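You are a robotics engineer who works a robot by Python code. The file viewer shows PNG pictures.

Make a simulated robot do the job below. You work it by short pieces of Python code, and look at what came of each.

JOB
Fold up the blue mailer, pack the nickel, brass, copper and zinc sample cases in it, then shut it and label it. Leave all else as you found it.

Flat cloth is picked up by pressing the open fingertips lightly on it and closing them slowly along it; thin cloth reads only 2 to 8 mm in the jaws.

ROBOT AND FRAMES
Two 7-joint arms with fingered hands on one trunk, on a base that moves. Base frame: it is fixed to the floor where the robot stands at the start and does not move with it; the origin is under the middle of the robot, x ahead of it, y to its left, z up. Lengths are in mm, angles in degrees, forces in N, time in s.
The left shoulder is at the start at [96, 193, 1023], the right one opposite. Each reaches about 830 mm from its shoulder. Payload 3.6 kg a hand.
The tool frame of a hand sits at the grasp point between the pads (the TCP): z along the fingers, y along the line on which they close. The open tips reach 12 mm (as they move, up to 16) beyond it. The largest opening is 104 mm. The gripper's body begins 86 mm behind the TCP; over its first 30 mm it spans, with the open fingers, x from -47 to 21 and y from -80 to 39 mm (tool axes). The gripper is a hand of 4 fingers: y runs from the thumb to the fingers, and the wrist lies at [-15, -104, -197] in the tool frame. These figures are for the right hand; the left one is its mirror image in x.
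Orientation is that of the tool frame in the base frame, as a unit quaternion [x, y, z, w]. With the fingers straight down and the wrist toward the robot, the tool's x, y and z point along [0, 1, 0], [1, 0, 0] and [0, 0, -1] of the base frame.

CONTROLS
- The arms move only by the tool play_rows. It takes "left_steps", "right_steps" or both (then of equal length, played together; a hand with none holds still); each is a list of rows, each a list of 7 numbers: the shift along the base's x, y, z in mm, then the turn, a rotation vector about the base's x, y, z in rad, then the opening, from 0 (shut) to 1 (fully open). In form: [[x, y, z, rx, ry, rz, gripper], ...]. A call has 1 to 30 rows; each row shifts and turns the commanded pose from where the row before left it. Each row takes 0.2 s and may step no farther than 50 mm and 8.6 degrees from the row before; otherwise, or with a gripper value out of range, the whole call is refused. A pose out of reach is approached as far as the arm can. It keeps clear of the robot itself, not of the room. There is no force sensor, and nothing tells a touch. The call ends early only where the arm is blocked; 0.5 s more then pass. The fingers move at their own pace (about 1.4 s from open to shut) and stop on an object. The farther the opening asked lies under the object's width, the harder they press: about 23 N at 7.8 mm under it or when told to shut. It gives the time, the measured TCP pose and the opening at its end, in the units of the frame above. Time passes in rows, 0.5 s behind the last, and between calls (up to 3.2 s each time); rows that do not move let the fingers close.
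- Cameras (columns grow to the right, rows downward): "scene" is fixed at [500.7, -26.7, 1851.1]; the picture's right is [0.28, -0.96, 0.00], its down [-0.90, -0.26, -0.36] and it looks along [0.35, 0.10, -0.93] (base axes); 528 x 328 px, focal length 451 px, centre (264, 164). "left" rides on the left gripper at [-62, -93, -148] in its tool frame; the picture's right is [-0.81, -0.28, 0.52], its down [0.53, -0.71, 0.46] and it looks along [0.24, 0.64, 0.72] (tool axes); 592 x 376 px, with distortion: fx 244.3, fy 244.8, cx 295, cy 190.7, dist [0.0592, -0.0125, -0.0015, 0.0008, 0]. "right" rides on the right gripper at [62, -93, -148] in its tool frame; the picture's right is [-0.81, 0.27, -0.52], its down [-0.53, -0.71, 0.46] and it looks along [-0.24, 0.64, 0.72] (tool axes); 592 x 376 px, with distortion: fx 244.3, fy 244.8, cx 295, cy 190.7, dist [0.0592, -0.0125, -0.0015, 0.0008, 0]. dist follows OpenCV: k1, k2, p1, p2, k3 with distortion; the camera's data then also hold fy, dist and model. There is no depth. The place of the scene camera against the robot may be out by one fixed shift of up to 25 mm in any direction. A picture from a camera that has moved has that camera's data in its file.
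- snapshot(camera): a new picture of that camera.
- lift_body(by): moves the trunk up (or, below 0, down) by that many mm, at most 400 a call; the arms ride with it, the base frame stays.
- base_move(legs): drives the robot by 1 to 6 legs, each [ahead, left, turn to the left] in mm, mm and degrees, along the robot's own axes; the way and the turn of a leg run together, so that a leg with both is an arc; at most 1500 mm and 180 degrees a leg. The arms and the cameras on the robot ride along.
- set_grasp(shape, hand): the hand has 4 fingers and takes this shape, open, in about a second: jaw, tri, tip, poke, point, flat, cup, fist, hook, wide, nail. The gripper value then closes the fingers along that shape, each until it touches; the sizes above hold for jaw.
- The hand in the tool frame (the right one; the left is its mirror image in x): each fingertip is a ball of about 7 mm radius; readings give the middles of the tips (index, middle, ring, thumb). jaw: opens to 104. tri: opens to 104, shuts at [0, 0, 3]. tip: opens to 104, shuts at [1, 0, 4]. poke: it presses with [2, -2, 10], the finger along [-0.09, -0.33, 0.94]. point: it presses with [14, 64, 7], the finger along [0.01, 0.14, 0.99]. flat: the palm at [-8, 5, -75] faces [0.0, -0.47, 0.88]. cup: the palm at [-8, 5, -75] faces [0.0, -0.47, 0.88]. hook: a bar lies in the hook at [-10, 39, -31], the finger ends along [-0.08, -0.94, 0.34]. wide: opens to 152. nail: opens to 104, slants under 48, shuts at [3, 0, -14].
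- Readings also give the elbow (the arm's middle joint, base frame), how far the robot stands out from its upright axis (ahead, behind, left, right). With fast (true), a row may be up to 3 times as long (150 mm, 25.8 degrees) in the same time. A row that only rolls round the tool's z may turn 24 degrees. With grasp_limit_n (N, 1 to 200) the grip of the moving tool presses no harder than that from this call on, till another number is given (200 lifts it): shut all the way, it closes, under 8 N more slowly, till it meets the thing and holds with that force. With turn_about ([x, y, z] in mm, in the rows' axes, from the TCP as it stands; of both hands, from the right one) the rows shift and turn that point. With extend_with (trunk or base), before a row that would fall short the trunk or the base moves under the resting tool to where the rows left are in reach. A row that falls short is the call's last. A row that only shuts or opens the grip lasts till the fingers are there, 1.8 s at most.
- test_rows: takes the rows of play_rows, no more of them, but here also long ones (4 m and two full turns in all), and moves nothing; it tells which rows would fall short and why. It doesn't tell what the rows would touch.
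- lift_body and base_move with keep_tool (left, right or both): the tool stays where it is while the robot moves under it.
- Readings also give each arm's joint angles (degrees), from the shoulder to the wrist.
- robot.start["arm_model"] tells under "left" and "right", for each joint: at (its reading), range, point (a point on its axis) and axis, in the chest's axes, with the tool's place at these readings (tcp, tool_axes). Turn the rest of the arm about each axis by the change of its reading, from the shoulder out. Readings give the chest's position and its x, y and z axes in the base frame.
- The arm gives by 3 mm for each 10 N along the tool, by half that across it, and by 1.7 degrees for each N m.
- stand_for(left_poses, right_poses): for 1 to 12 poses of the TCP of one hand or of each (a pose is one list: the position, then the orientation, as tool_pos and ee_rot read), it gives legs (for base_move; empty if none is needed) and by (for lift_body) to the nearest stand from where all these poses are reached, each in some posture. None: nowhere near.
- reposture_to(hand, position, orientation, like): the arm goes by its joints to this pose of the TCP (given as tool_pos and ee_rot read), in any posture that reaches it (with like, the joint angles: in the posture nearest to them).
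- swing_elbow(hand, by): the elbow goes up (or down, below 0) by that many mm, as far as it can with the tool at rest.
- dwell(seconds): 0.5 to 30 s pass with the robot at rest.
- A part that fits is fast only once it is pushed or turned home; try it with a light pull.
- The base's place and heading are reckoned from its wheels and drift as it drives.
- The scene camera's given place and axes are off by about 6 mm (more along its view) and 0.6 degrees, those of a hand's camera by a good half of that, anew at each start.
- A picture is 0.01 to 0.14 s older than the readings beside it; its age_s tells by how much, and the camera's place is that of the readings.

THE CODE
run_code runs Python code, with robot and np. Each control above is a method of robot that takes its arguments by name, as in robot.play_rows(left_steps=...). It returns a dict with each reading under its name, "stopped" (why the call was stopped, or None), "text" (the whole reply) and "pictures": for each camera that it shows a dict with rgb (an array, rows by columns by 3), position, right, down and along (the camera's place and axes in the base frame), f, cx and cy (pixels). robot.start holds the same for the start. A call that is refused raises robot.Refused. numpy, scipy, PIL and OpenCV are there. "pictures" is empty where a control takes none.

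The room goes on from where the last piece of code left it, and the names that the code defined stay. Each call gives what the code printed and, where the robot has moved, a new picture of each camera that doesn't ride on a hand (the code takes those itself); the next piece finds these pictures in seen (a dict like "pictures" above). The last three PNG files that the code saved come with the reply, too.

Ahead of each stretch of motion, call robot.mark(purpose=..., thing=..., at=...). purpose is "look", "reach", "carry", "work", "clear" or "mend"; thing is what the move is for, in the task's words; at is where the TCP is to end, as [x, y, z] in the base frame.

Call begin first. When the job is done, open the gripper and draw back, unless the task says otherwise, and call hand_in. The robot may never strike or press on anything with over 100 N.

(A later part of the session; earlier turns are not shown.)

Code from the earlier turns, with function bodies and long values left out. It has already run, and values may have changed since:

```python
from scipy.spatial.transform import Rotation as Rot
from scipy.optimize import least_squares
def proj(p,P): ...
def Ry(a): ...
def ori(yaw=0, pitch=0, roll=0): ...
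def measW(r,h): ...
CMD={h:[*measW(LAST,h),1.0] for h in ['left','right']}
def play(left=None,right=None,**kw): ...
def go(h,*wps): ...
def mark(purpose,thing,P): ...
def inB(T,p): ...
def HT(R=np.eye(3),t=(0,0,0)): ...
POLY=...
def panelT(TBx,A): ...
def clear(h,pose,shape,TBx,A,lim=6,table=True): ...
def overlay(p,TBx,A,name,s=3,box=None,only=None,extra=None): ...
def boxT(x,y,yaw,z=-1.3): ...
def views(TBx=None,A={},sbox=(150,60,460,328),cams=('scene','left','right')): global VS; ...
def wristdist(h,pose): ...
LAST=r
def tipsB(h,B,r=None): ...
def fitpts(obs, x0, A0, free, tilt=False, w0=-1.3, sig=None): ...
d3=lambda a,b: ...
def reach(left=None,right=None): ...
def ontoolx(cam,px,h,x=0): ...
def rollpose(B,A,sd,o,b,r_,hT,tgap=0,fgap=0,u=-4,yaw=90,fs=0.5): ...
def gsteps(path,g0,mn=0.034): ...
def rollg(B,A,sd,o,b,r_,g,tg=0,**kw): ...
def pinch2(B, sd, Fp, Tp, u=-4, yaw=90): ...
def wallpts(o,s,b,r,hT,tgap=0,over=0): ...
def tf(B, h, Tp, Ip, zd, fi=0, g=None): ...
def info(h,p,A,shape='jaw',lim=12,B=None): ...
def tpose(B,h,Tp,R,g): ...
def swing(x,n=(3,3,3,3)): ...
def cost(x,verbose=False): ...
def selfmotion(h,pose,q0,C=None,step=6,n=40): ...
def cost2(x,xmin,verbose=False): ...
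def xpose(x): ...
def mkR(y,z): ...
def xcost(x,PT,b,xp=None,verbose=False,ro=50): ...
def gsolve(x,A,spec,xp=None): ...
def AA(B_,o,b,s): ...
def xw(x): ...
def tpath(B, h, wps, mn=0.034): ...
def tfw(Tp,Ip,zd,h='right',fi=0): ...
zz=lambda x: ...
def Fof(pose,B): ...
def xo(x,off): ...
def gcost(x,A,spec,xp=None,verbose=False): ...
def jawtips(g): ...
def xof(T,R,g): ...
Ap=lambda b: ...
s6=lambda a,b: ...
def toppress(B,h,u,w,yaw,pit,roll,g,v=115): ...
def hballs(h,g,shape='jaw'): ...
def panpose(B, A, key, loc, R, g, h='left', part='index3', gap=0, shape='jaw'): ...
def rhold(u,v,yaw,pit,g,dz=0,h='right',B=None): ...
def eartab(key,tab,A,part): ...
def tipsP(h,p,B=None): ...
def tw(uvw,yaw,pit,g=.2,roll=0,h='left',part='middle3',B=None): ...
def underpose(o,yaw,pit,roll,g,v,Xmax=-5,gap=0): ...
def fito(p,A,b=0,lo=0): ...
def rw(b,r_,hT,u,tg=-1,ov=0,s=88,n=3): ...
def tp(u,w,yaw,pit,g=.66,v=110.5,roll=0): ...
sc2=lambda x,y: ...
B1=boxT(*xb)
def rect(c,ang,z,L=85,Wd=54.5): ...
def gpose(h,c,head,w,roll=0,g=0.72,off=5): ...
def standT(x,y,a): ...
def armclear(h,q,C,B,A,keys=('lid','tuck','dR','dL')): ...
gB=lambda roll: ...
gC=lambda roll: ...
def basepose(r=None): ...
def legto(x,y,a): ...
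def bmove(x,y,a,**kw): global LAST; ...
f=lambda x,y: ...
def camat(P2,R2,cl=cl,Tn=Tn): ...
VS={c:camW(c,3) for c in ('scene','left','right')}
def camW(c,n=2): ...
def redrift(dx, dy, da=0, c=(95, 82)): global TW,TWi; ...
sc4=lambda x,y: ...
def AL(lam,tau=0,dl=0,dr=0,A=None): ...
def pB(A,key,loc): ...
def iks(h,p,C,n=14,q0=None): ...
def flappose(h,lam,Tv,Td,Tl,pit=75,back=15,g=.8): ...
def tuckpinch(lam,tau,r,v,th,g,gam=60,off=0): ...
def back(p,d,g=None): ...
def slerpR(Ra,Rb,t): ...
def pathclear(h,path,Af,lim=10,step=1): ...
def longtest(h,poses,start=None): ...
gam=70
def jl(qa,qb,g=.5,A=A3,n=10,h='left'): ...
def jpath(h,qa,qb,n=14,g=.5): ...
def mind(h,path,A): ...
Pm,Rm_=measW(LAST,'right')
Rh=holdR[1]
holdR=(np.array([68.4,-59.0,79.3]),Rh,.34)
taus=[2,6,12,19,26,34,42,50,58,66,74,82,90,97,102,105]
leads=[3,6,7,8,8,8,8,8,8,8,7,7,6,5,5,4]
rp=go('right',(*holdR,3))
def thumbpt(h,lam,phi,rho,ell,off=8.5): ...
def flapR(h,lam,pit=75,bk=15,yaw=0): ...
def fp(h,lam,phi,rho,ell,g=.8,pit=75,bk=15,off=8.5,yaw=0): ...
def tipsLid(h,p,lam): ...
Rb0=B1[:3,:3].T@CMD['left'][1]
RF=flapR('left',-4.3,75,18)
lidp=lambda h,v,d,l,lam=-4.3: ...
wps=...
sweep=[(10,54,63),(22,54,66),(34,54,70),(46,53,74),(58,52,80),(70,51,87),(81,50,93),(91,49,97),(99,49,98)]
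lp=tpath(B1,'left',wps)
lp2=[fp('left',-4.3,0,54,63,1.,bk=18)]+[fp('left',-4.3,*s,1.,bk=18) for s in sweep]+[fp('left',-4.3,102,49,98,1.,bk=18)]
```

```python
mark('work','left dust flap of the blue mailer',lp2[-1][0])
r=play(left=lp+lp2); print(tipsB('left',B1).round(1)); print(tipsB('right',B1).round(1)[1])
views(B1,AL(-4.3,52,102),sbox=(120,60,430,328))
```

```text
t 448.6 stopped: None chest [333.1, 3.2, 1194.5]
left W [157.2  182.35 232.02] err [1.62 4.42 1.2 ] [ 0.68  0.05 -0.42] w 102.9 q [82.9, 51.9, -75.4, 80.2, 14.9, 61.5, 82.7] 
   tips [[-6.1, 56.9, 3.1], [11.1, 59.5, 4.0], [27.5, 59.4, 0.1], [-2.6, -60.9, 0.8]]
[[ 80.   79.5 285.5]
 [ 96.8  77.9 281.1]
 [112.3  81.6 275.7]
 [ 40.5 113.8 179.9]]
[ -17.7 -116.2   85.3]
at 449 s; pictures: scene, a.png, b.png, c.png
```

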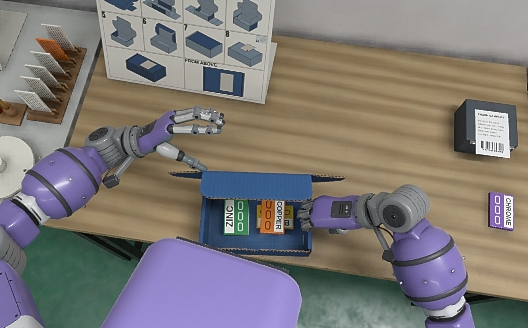

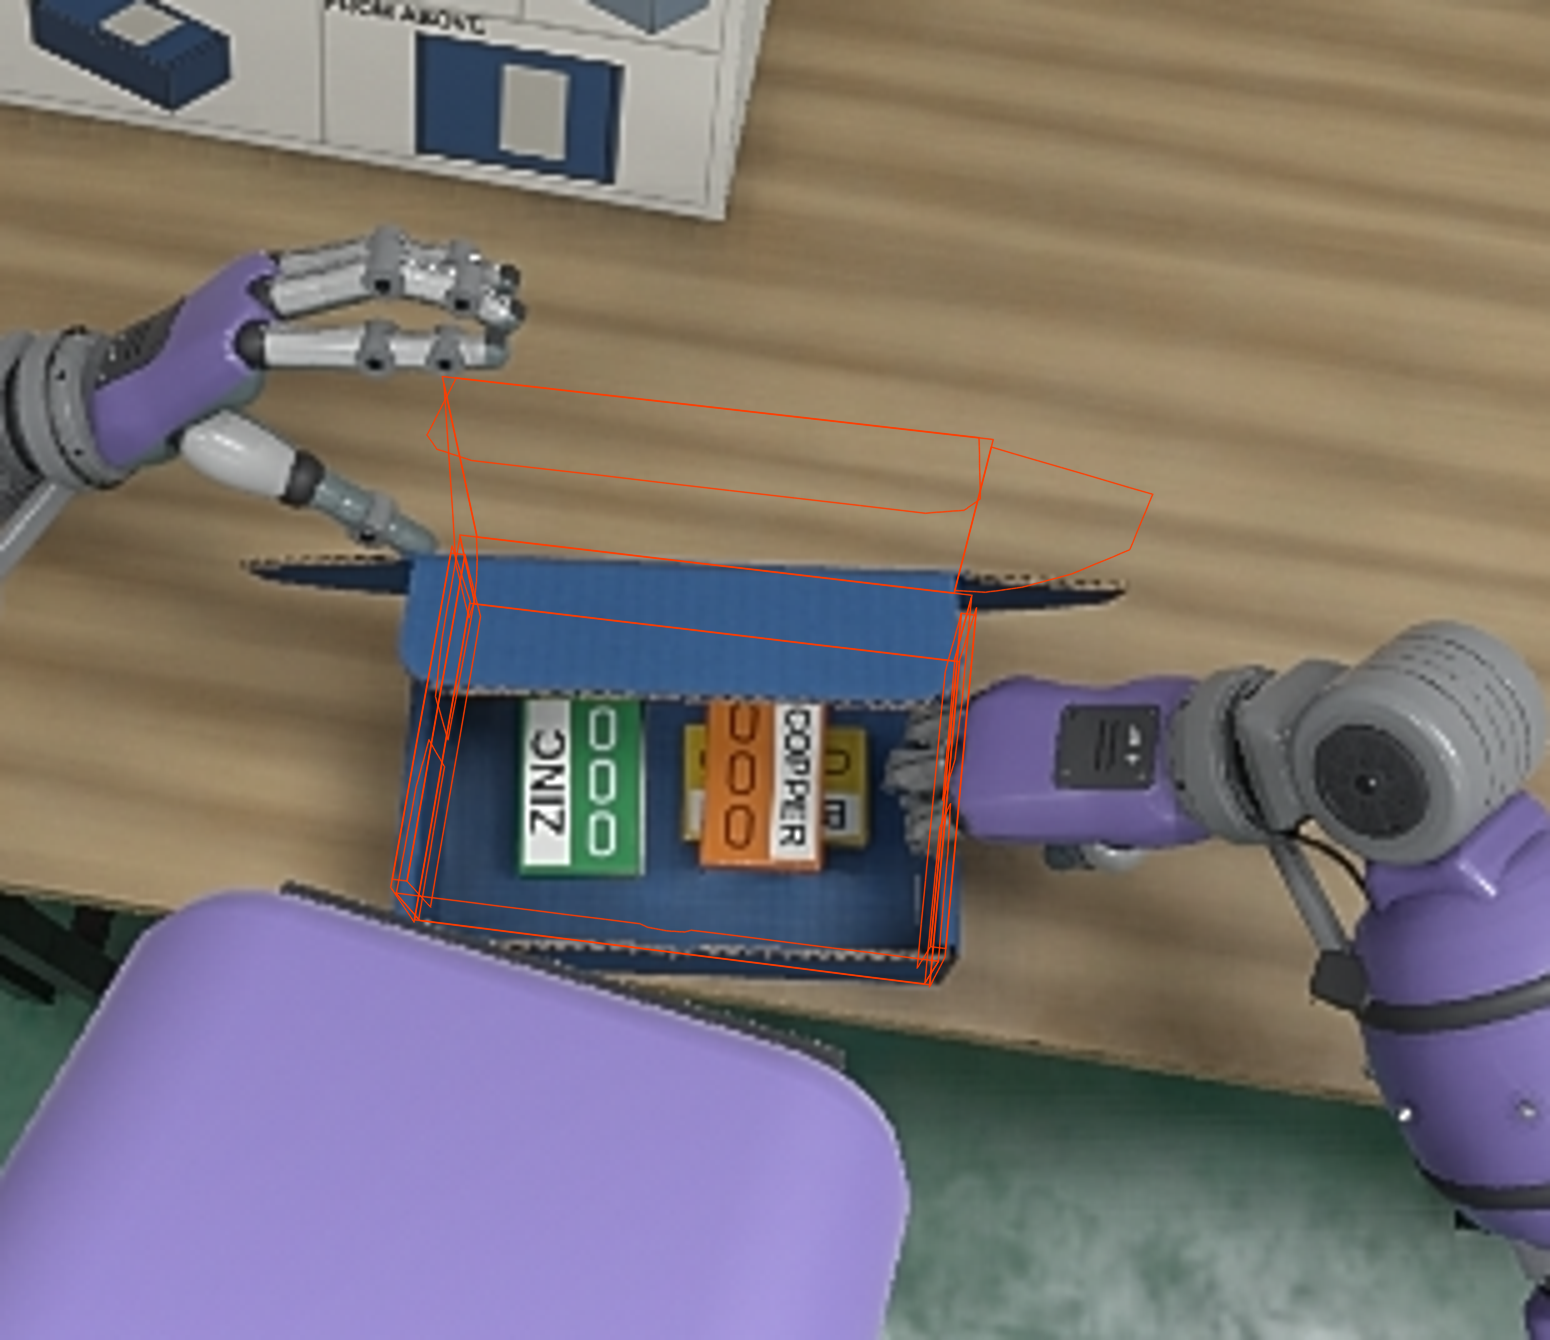

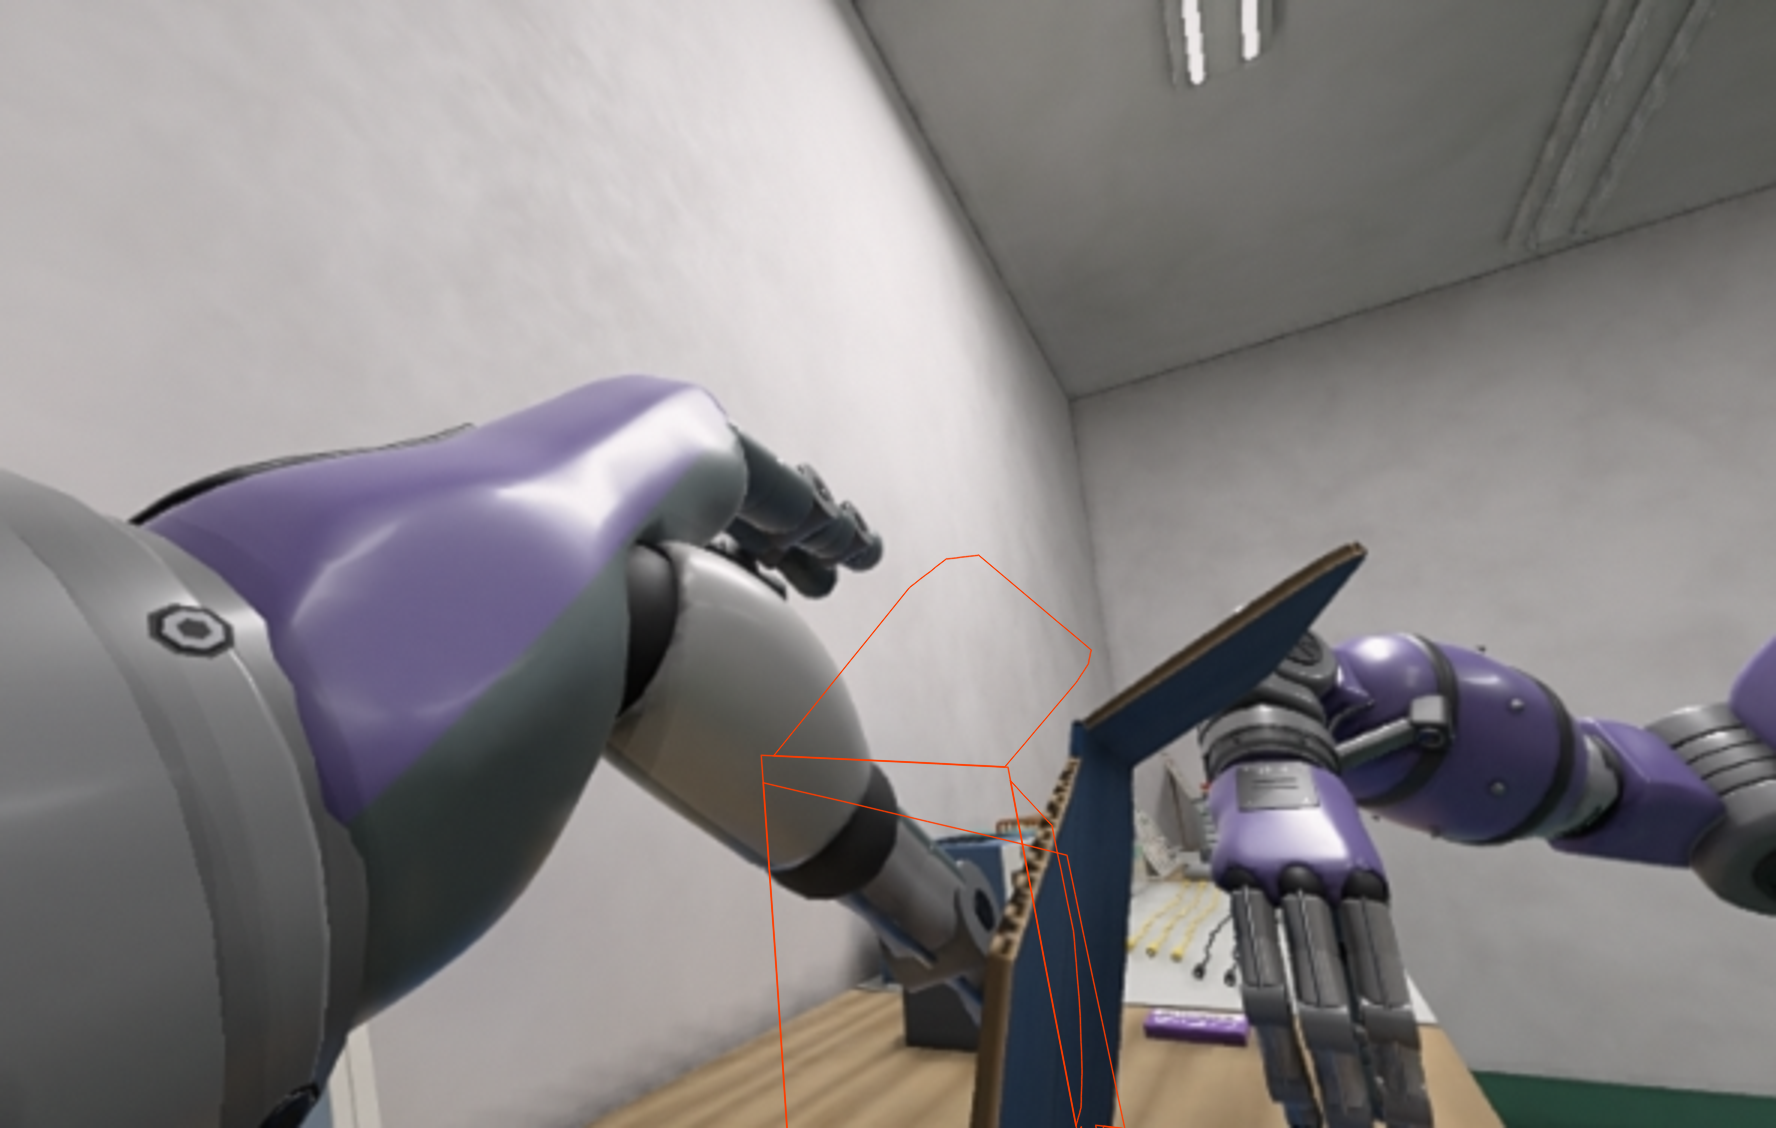

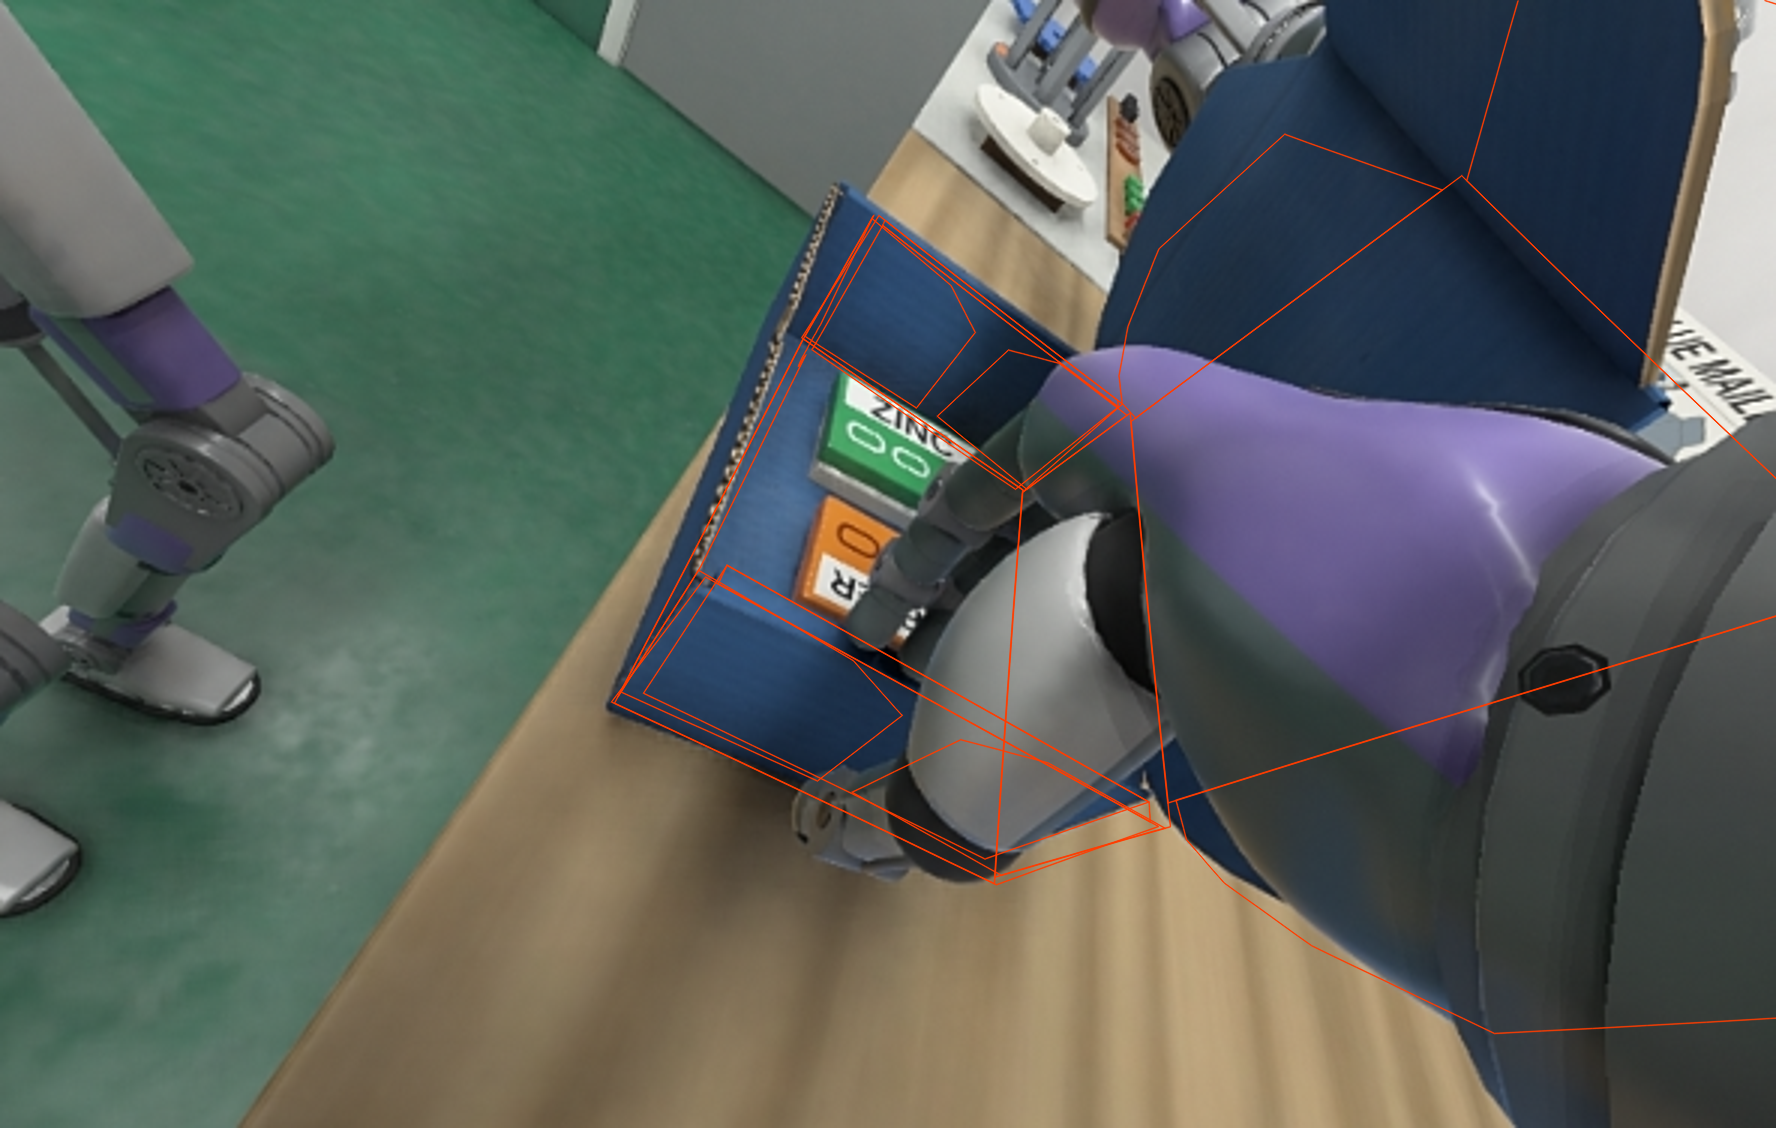

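```python
L_,R_,S_=VS['left'],VS['right'],VS['scene']
obs=[(S_,'dL',(274.5,176,0),sc2(243,566)),(S_,'dR',(274.5,-176,0),sc2(1126,587)),(S_,'F',(-154.7,-116.5,0),sc2(950,957)),(S_,'lid',(305.5,-108.5,0),sc2(965,572)),(S_,'lid',(305.5,108.5,0),sc2(408,553)),(S_,'tuck',(377,-83,0),sc2(890,706)),(S_,'tuck',(377,83,0),sc2(452,689)),
(R_,'F',(-154.7,116.5,0),d3(838,186)),(R_,'F',(-154.7,-116.5,0),d3(697,572)),(R_,'oR',(-78.5,-119,-1.5),d3(608,708)),(R_,'lid',(305.5,108.5,0),d3(1322,56)),(R_,'lid',(305.5,-108.5,0),d3(1668,402)),(R_,'dL',(274.5,176,0),d3(1222,68)),
(L_,'lid',(305.5,108.5,0),d3(1078,722)),(L_,'dL',(274.5,176,0),d3(1000,955)),(L_,'tuck',(377,83,0),d3(1362,546))]
xb,A4=fitpts(obs,np.array([88,83,7.]),AL(22,45,0,0),['B','lid','tuck','dL','dR'])
B2=boxT(*xb); print(xb,A4, 'lam',A4['B']+A4['lid']-90)
for c,nm in zip(('scene','left','right'),'abc'): overlay(VS[c],B2,A4,nm+'.png',s=5 if c=='scene' else 3,box=(120,60,430,328) if c=='scene' else None)
print(tipsB('left',B2).round(1),tipsB('right',B2).round(1))
```

```text
pose [84.97, 84.54, 6.7] {'B': 100.1, 'lid': -0.4, 'tuck': 50.4, 'dL': 0.8, 'dR': -4.0} res [-1.2, 0.6, 0.2, -0.0, -0.4, 0.8, -0.3, 1.4, -2.5, 1.2, 2.3, 0.3, -3.0, 0.3, -1.0, 1.5, -0.3, 2.2, -0.8, 3.0, -0.8, -5.5, 1.2, -1.3, -1.2, 2.1, -1.9, 4.1, -0.4, 17.1, -0.1, -0.0]
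[84.97 84.54  6.7 ] {'F': np.float64(87.68699118198647), 'B': np.float64(100.13595542790094), 'lid': np.float64(-0.36294027423823594), 'eFR': 90, 'eBR': 90, 'oR': 90, 'sR': 88, 'iR': 92, 'eFL': 90, 'eBL': 90, 'oL': 90, 'sL': 89, 'iL': 91, 'tuck': np.float64(50.369537350926905), 'dL': np.float64(0.8477410621961244), 'dR': np.float64(-3.9632208711562806)} lam 9.773015153662698
[[ 96.3  69.  285.5]
 [112.9  66.  281.1]
 [128.7  68.4 275.7]
 [ 59.9 106.6 179.9]] [[ -34.2 -115.7   85.5]
 [ -17.9 -117.5   85.3]
 [  -2.8 -120.6   89.5]
 [ -37.2 -167.    82.6]]
at 449 s; pictures: a.png, b.png, c.png
```

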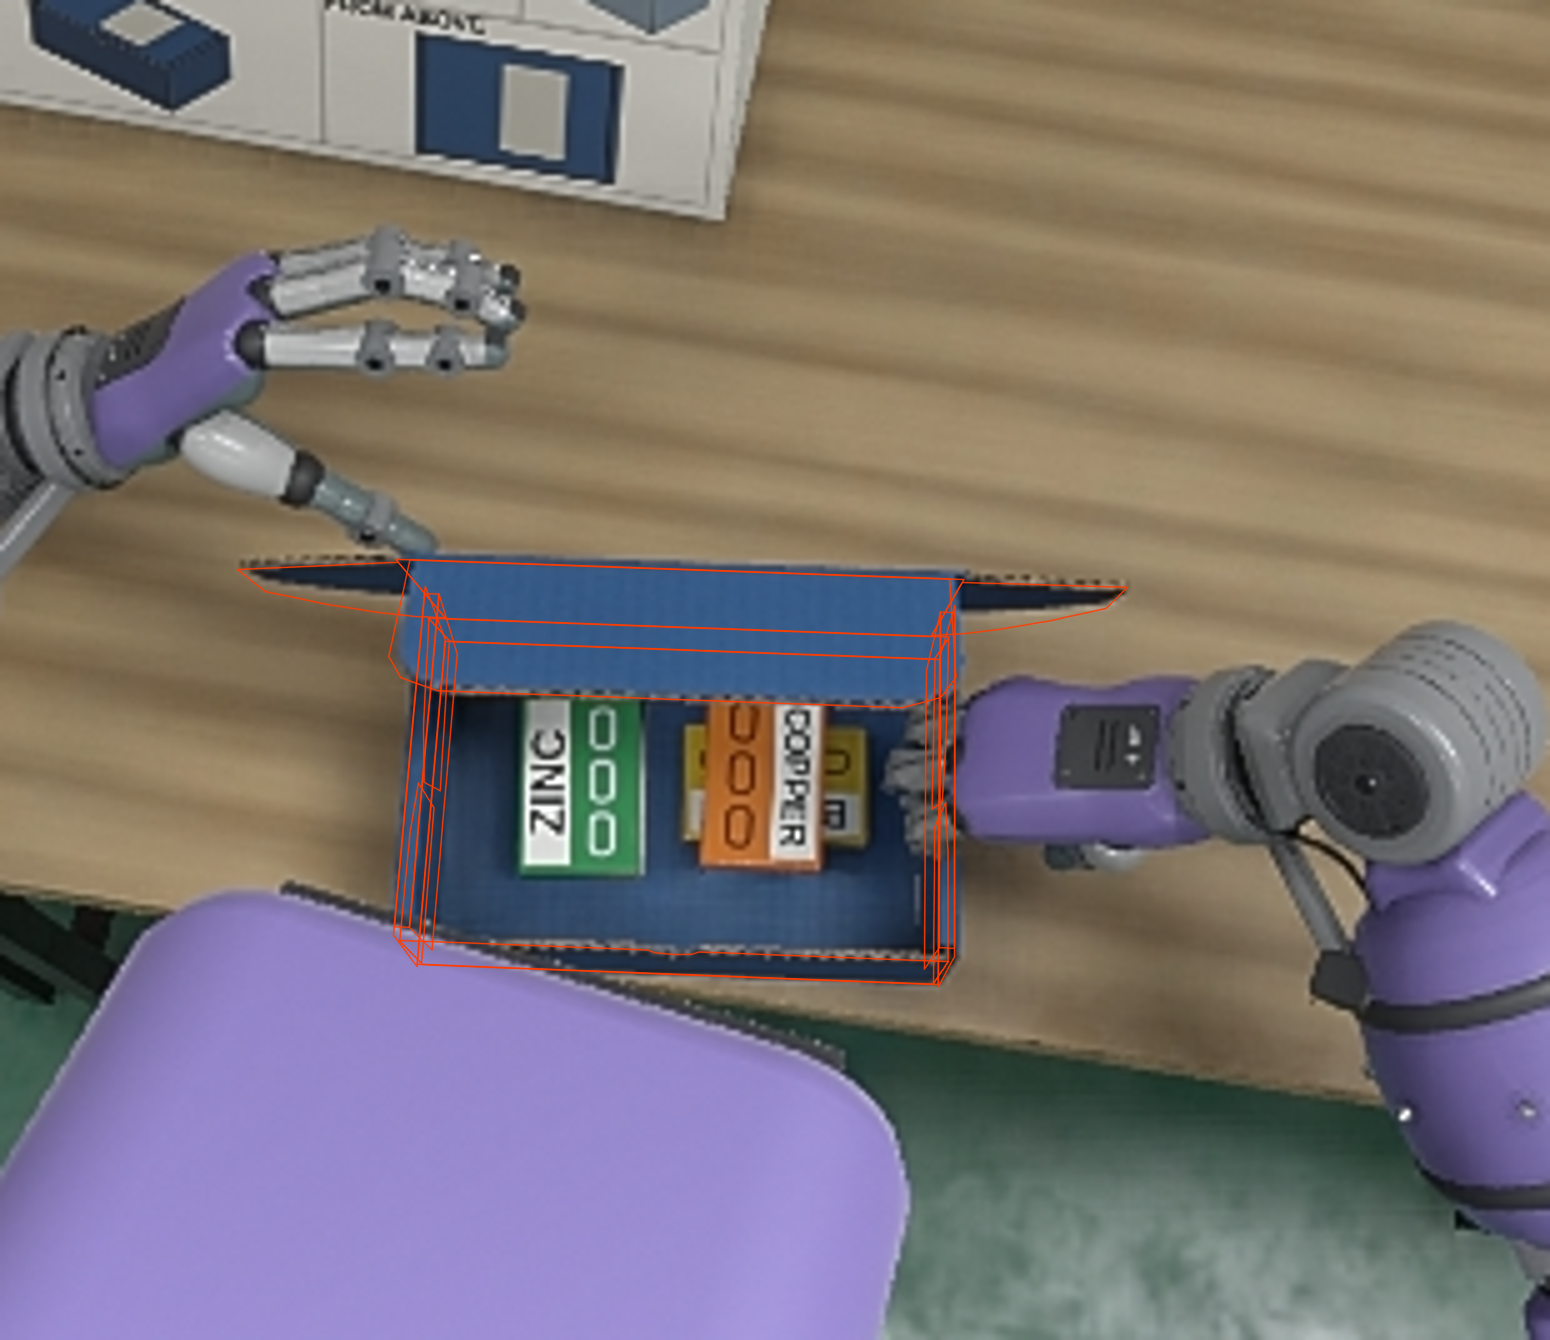

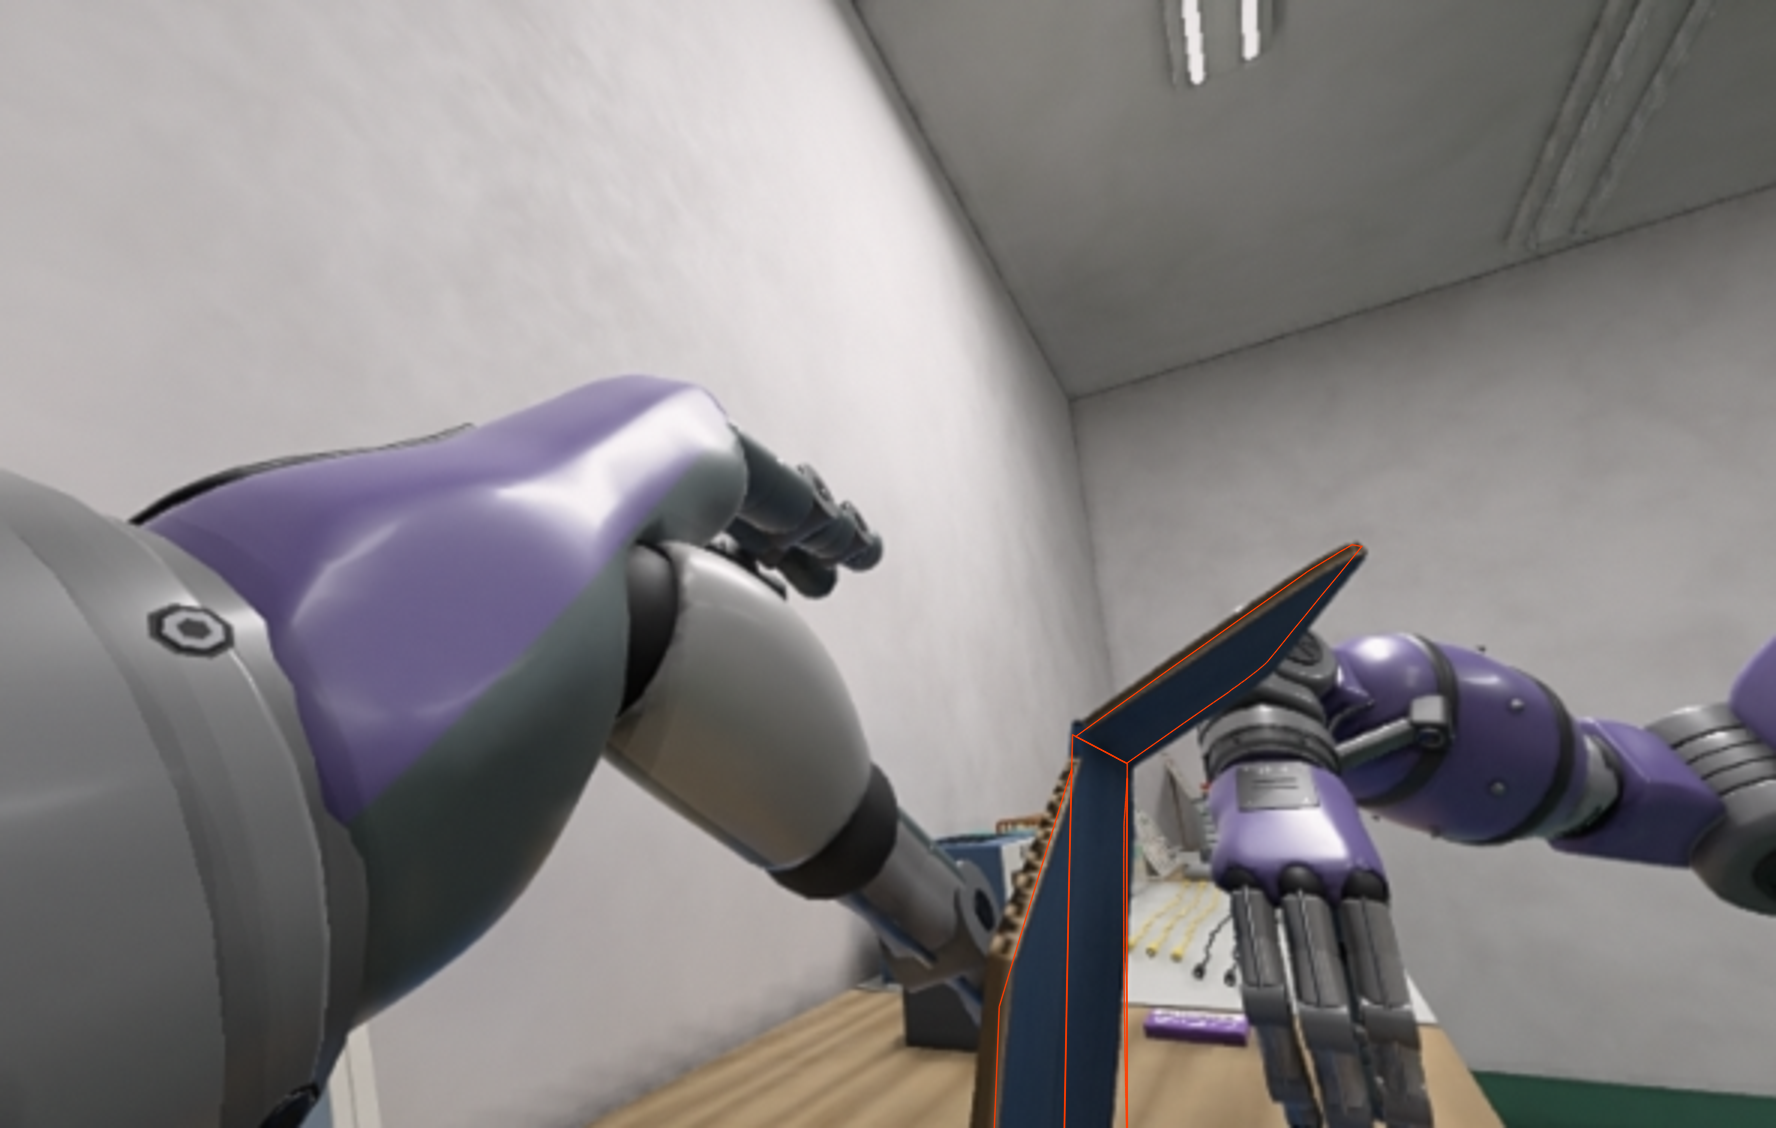

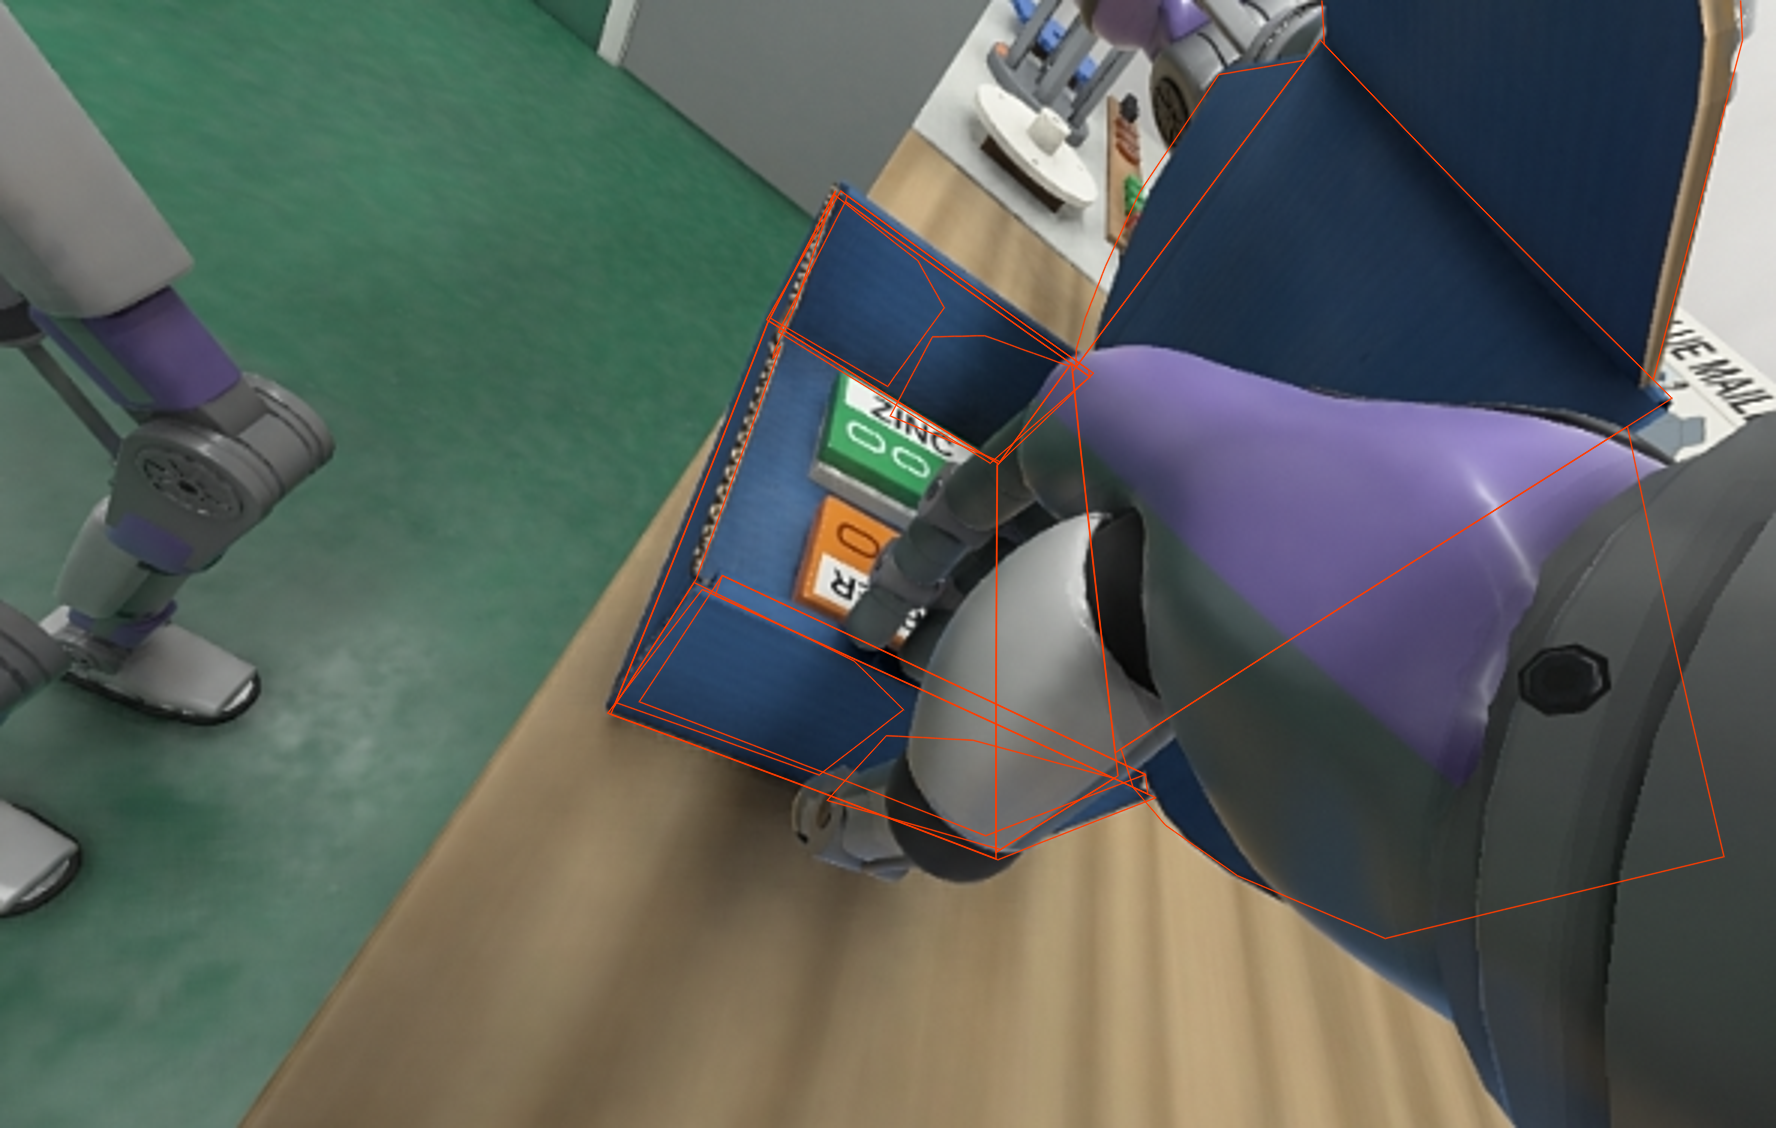

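```python
def fit6(obs,B0,A0,free,sigA=None,sigT=(20,20,10,10,10,10)):
    def build(x):
        T=B0@HT(Rot.from_rotvec(np.radians(x[3:6])).as_matrix(),x[:3]); A=dict(A0); A.update(dict(zip(free,[float(v) for v in x[6:]]))); return T,A
    def res(x):
        T,A=build(x); PT=panelT(T,A)
        r=[proj(c,inB(PT[k],p))[0]-np.array(uv) for c,k,p,uv in obs]
        r.append(x[:6]/np.array(sigT)); r.append((x[6:]-[A0.get(k,0) for k in free])/np.array([(sigA or {}).get(k,60.) for k in free]))
        return np.nan_to_num(np.concatenate(r),nan=50)
    s=least_squares(res,np.r_[np.zeros(6),[A0.get(k,0) for k in free]],loss='soft_l1'); T,A=build(s.x)
    print('d',s.x[:6].round(1),{k:round(float(A[k]),1) for k in free},'lam',round(A['B']+A['lid']-90,1),'res',np.round(s.fun[:2*len(obs)],1).tolist())
    print(' base corners',np.array([inB(T,[a,b,0]) for a,b in POLY['base']]).round(1).tolist()); return T,A
B2t,A4=fit6(obs,B2,{**A4,'B':90,'lid':15,'dR':0},['B','lid','tuck','dL'],{'B':1})
def show(Bx,A):
    for c,nm in zip(('scene','left','right'),'abc'): overlay(VS[c],Bx,A,nm+'.png',s=5 if c=='scene' else 3,box=(120,60,430,328) if c=='scene' else None)
show(B2t,A4)
T=panelT(B2t,A4)['lid']; P,R=measW(LAST,'left'); t=np.array(LAST['left_fingertips'])@R.T+P; print(((t-T[:3,3])@T[:3,:3]-[155,0,0]).round(1))
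```

```text
d [-0.7  2.1  2.7  0.9  0.1  0.2] {'B': 90.0, 'lid': 15.2, 'tuck': 45.8, 'dL': 2.8} lam 15.1 res [-1.1, 0.2, 0.6, 1.2, -0.7, 0.8, 0.4, 1.7, -2.1, 1.1, 3.5, 0.8, -2.0, 0.6, 0.3, -2.2, 0.1, 0.7, -0.1, 0.7, 1.5, -8.1, 0.3, 1.5, 1.1, -0.5, -1.1, -0.2, -0.2, 3.2, 0.4, -1.3]
 base corners [[21.3, -40.8, -0.4], [175.2, -22.3, -0.7], [146.7, 214.0, 3.2], [-7.2, 195.4, 3.5]]
[[ 192.3   71.2  -71.8]
 [ 183.8   68.   -86.7]
 [ 174.5   70.3 -100.6]
 [  99.1  107.1   -9.2]]
at 449 s; pictures: a.png, b.png, c.png
```

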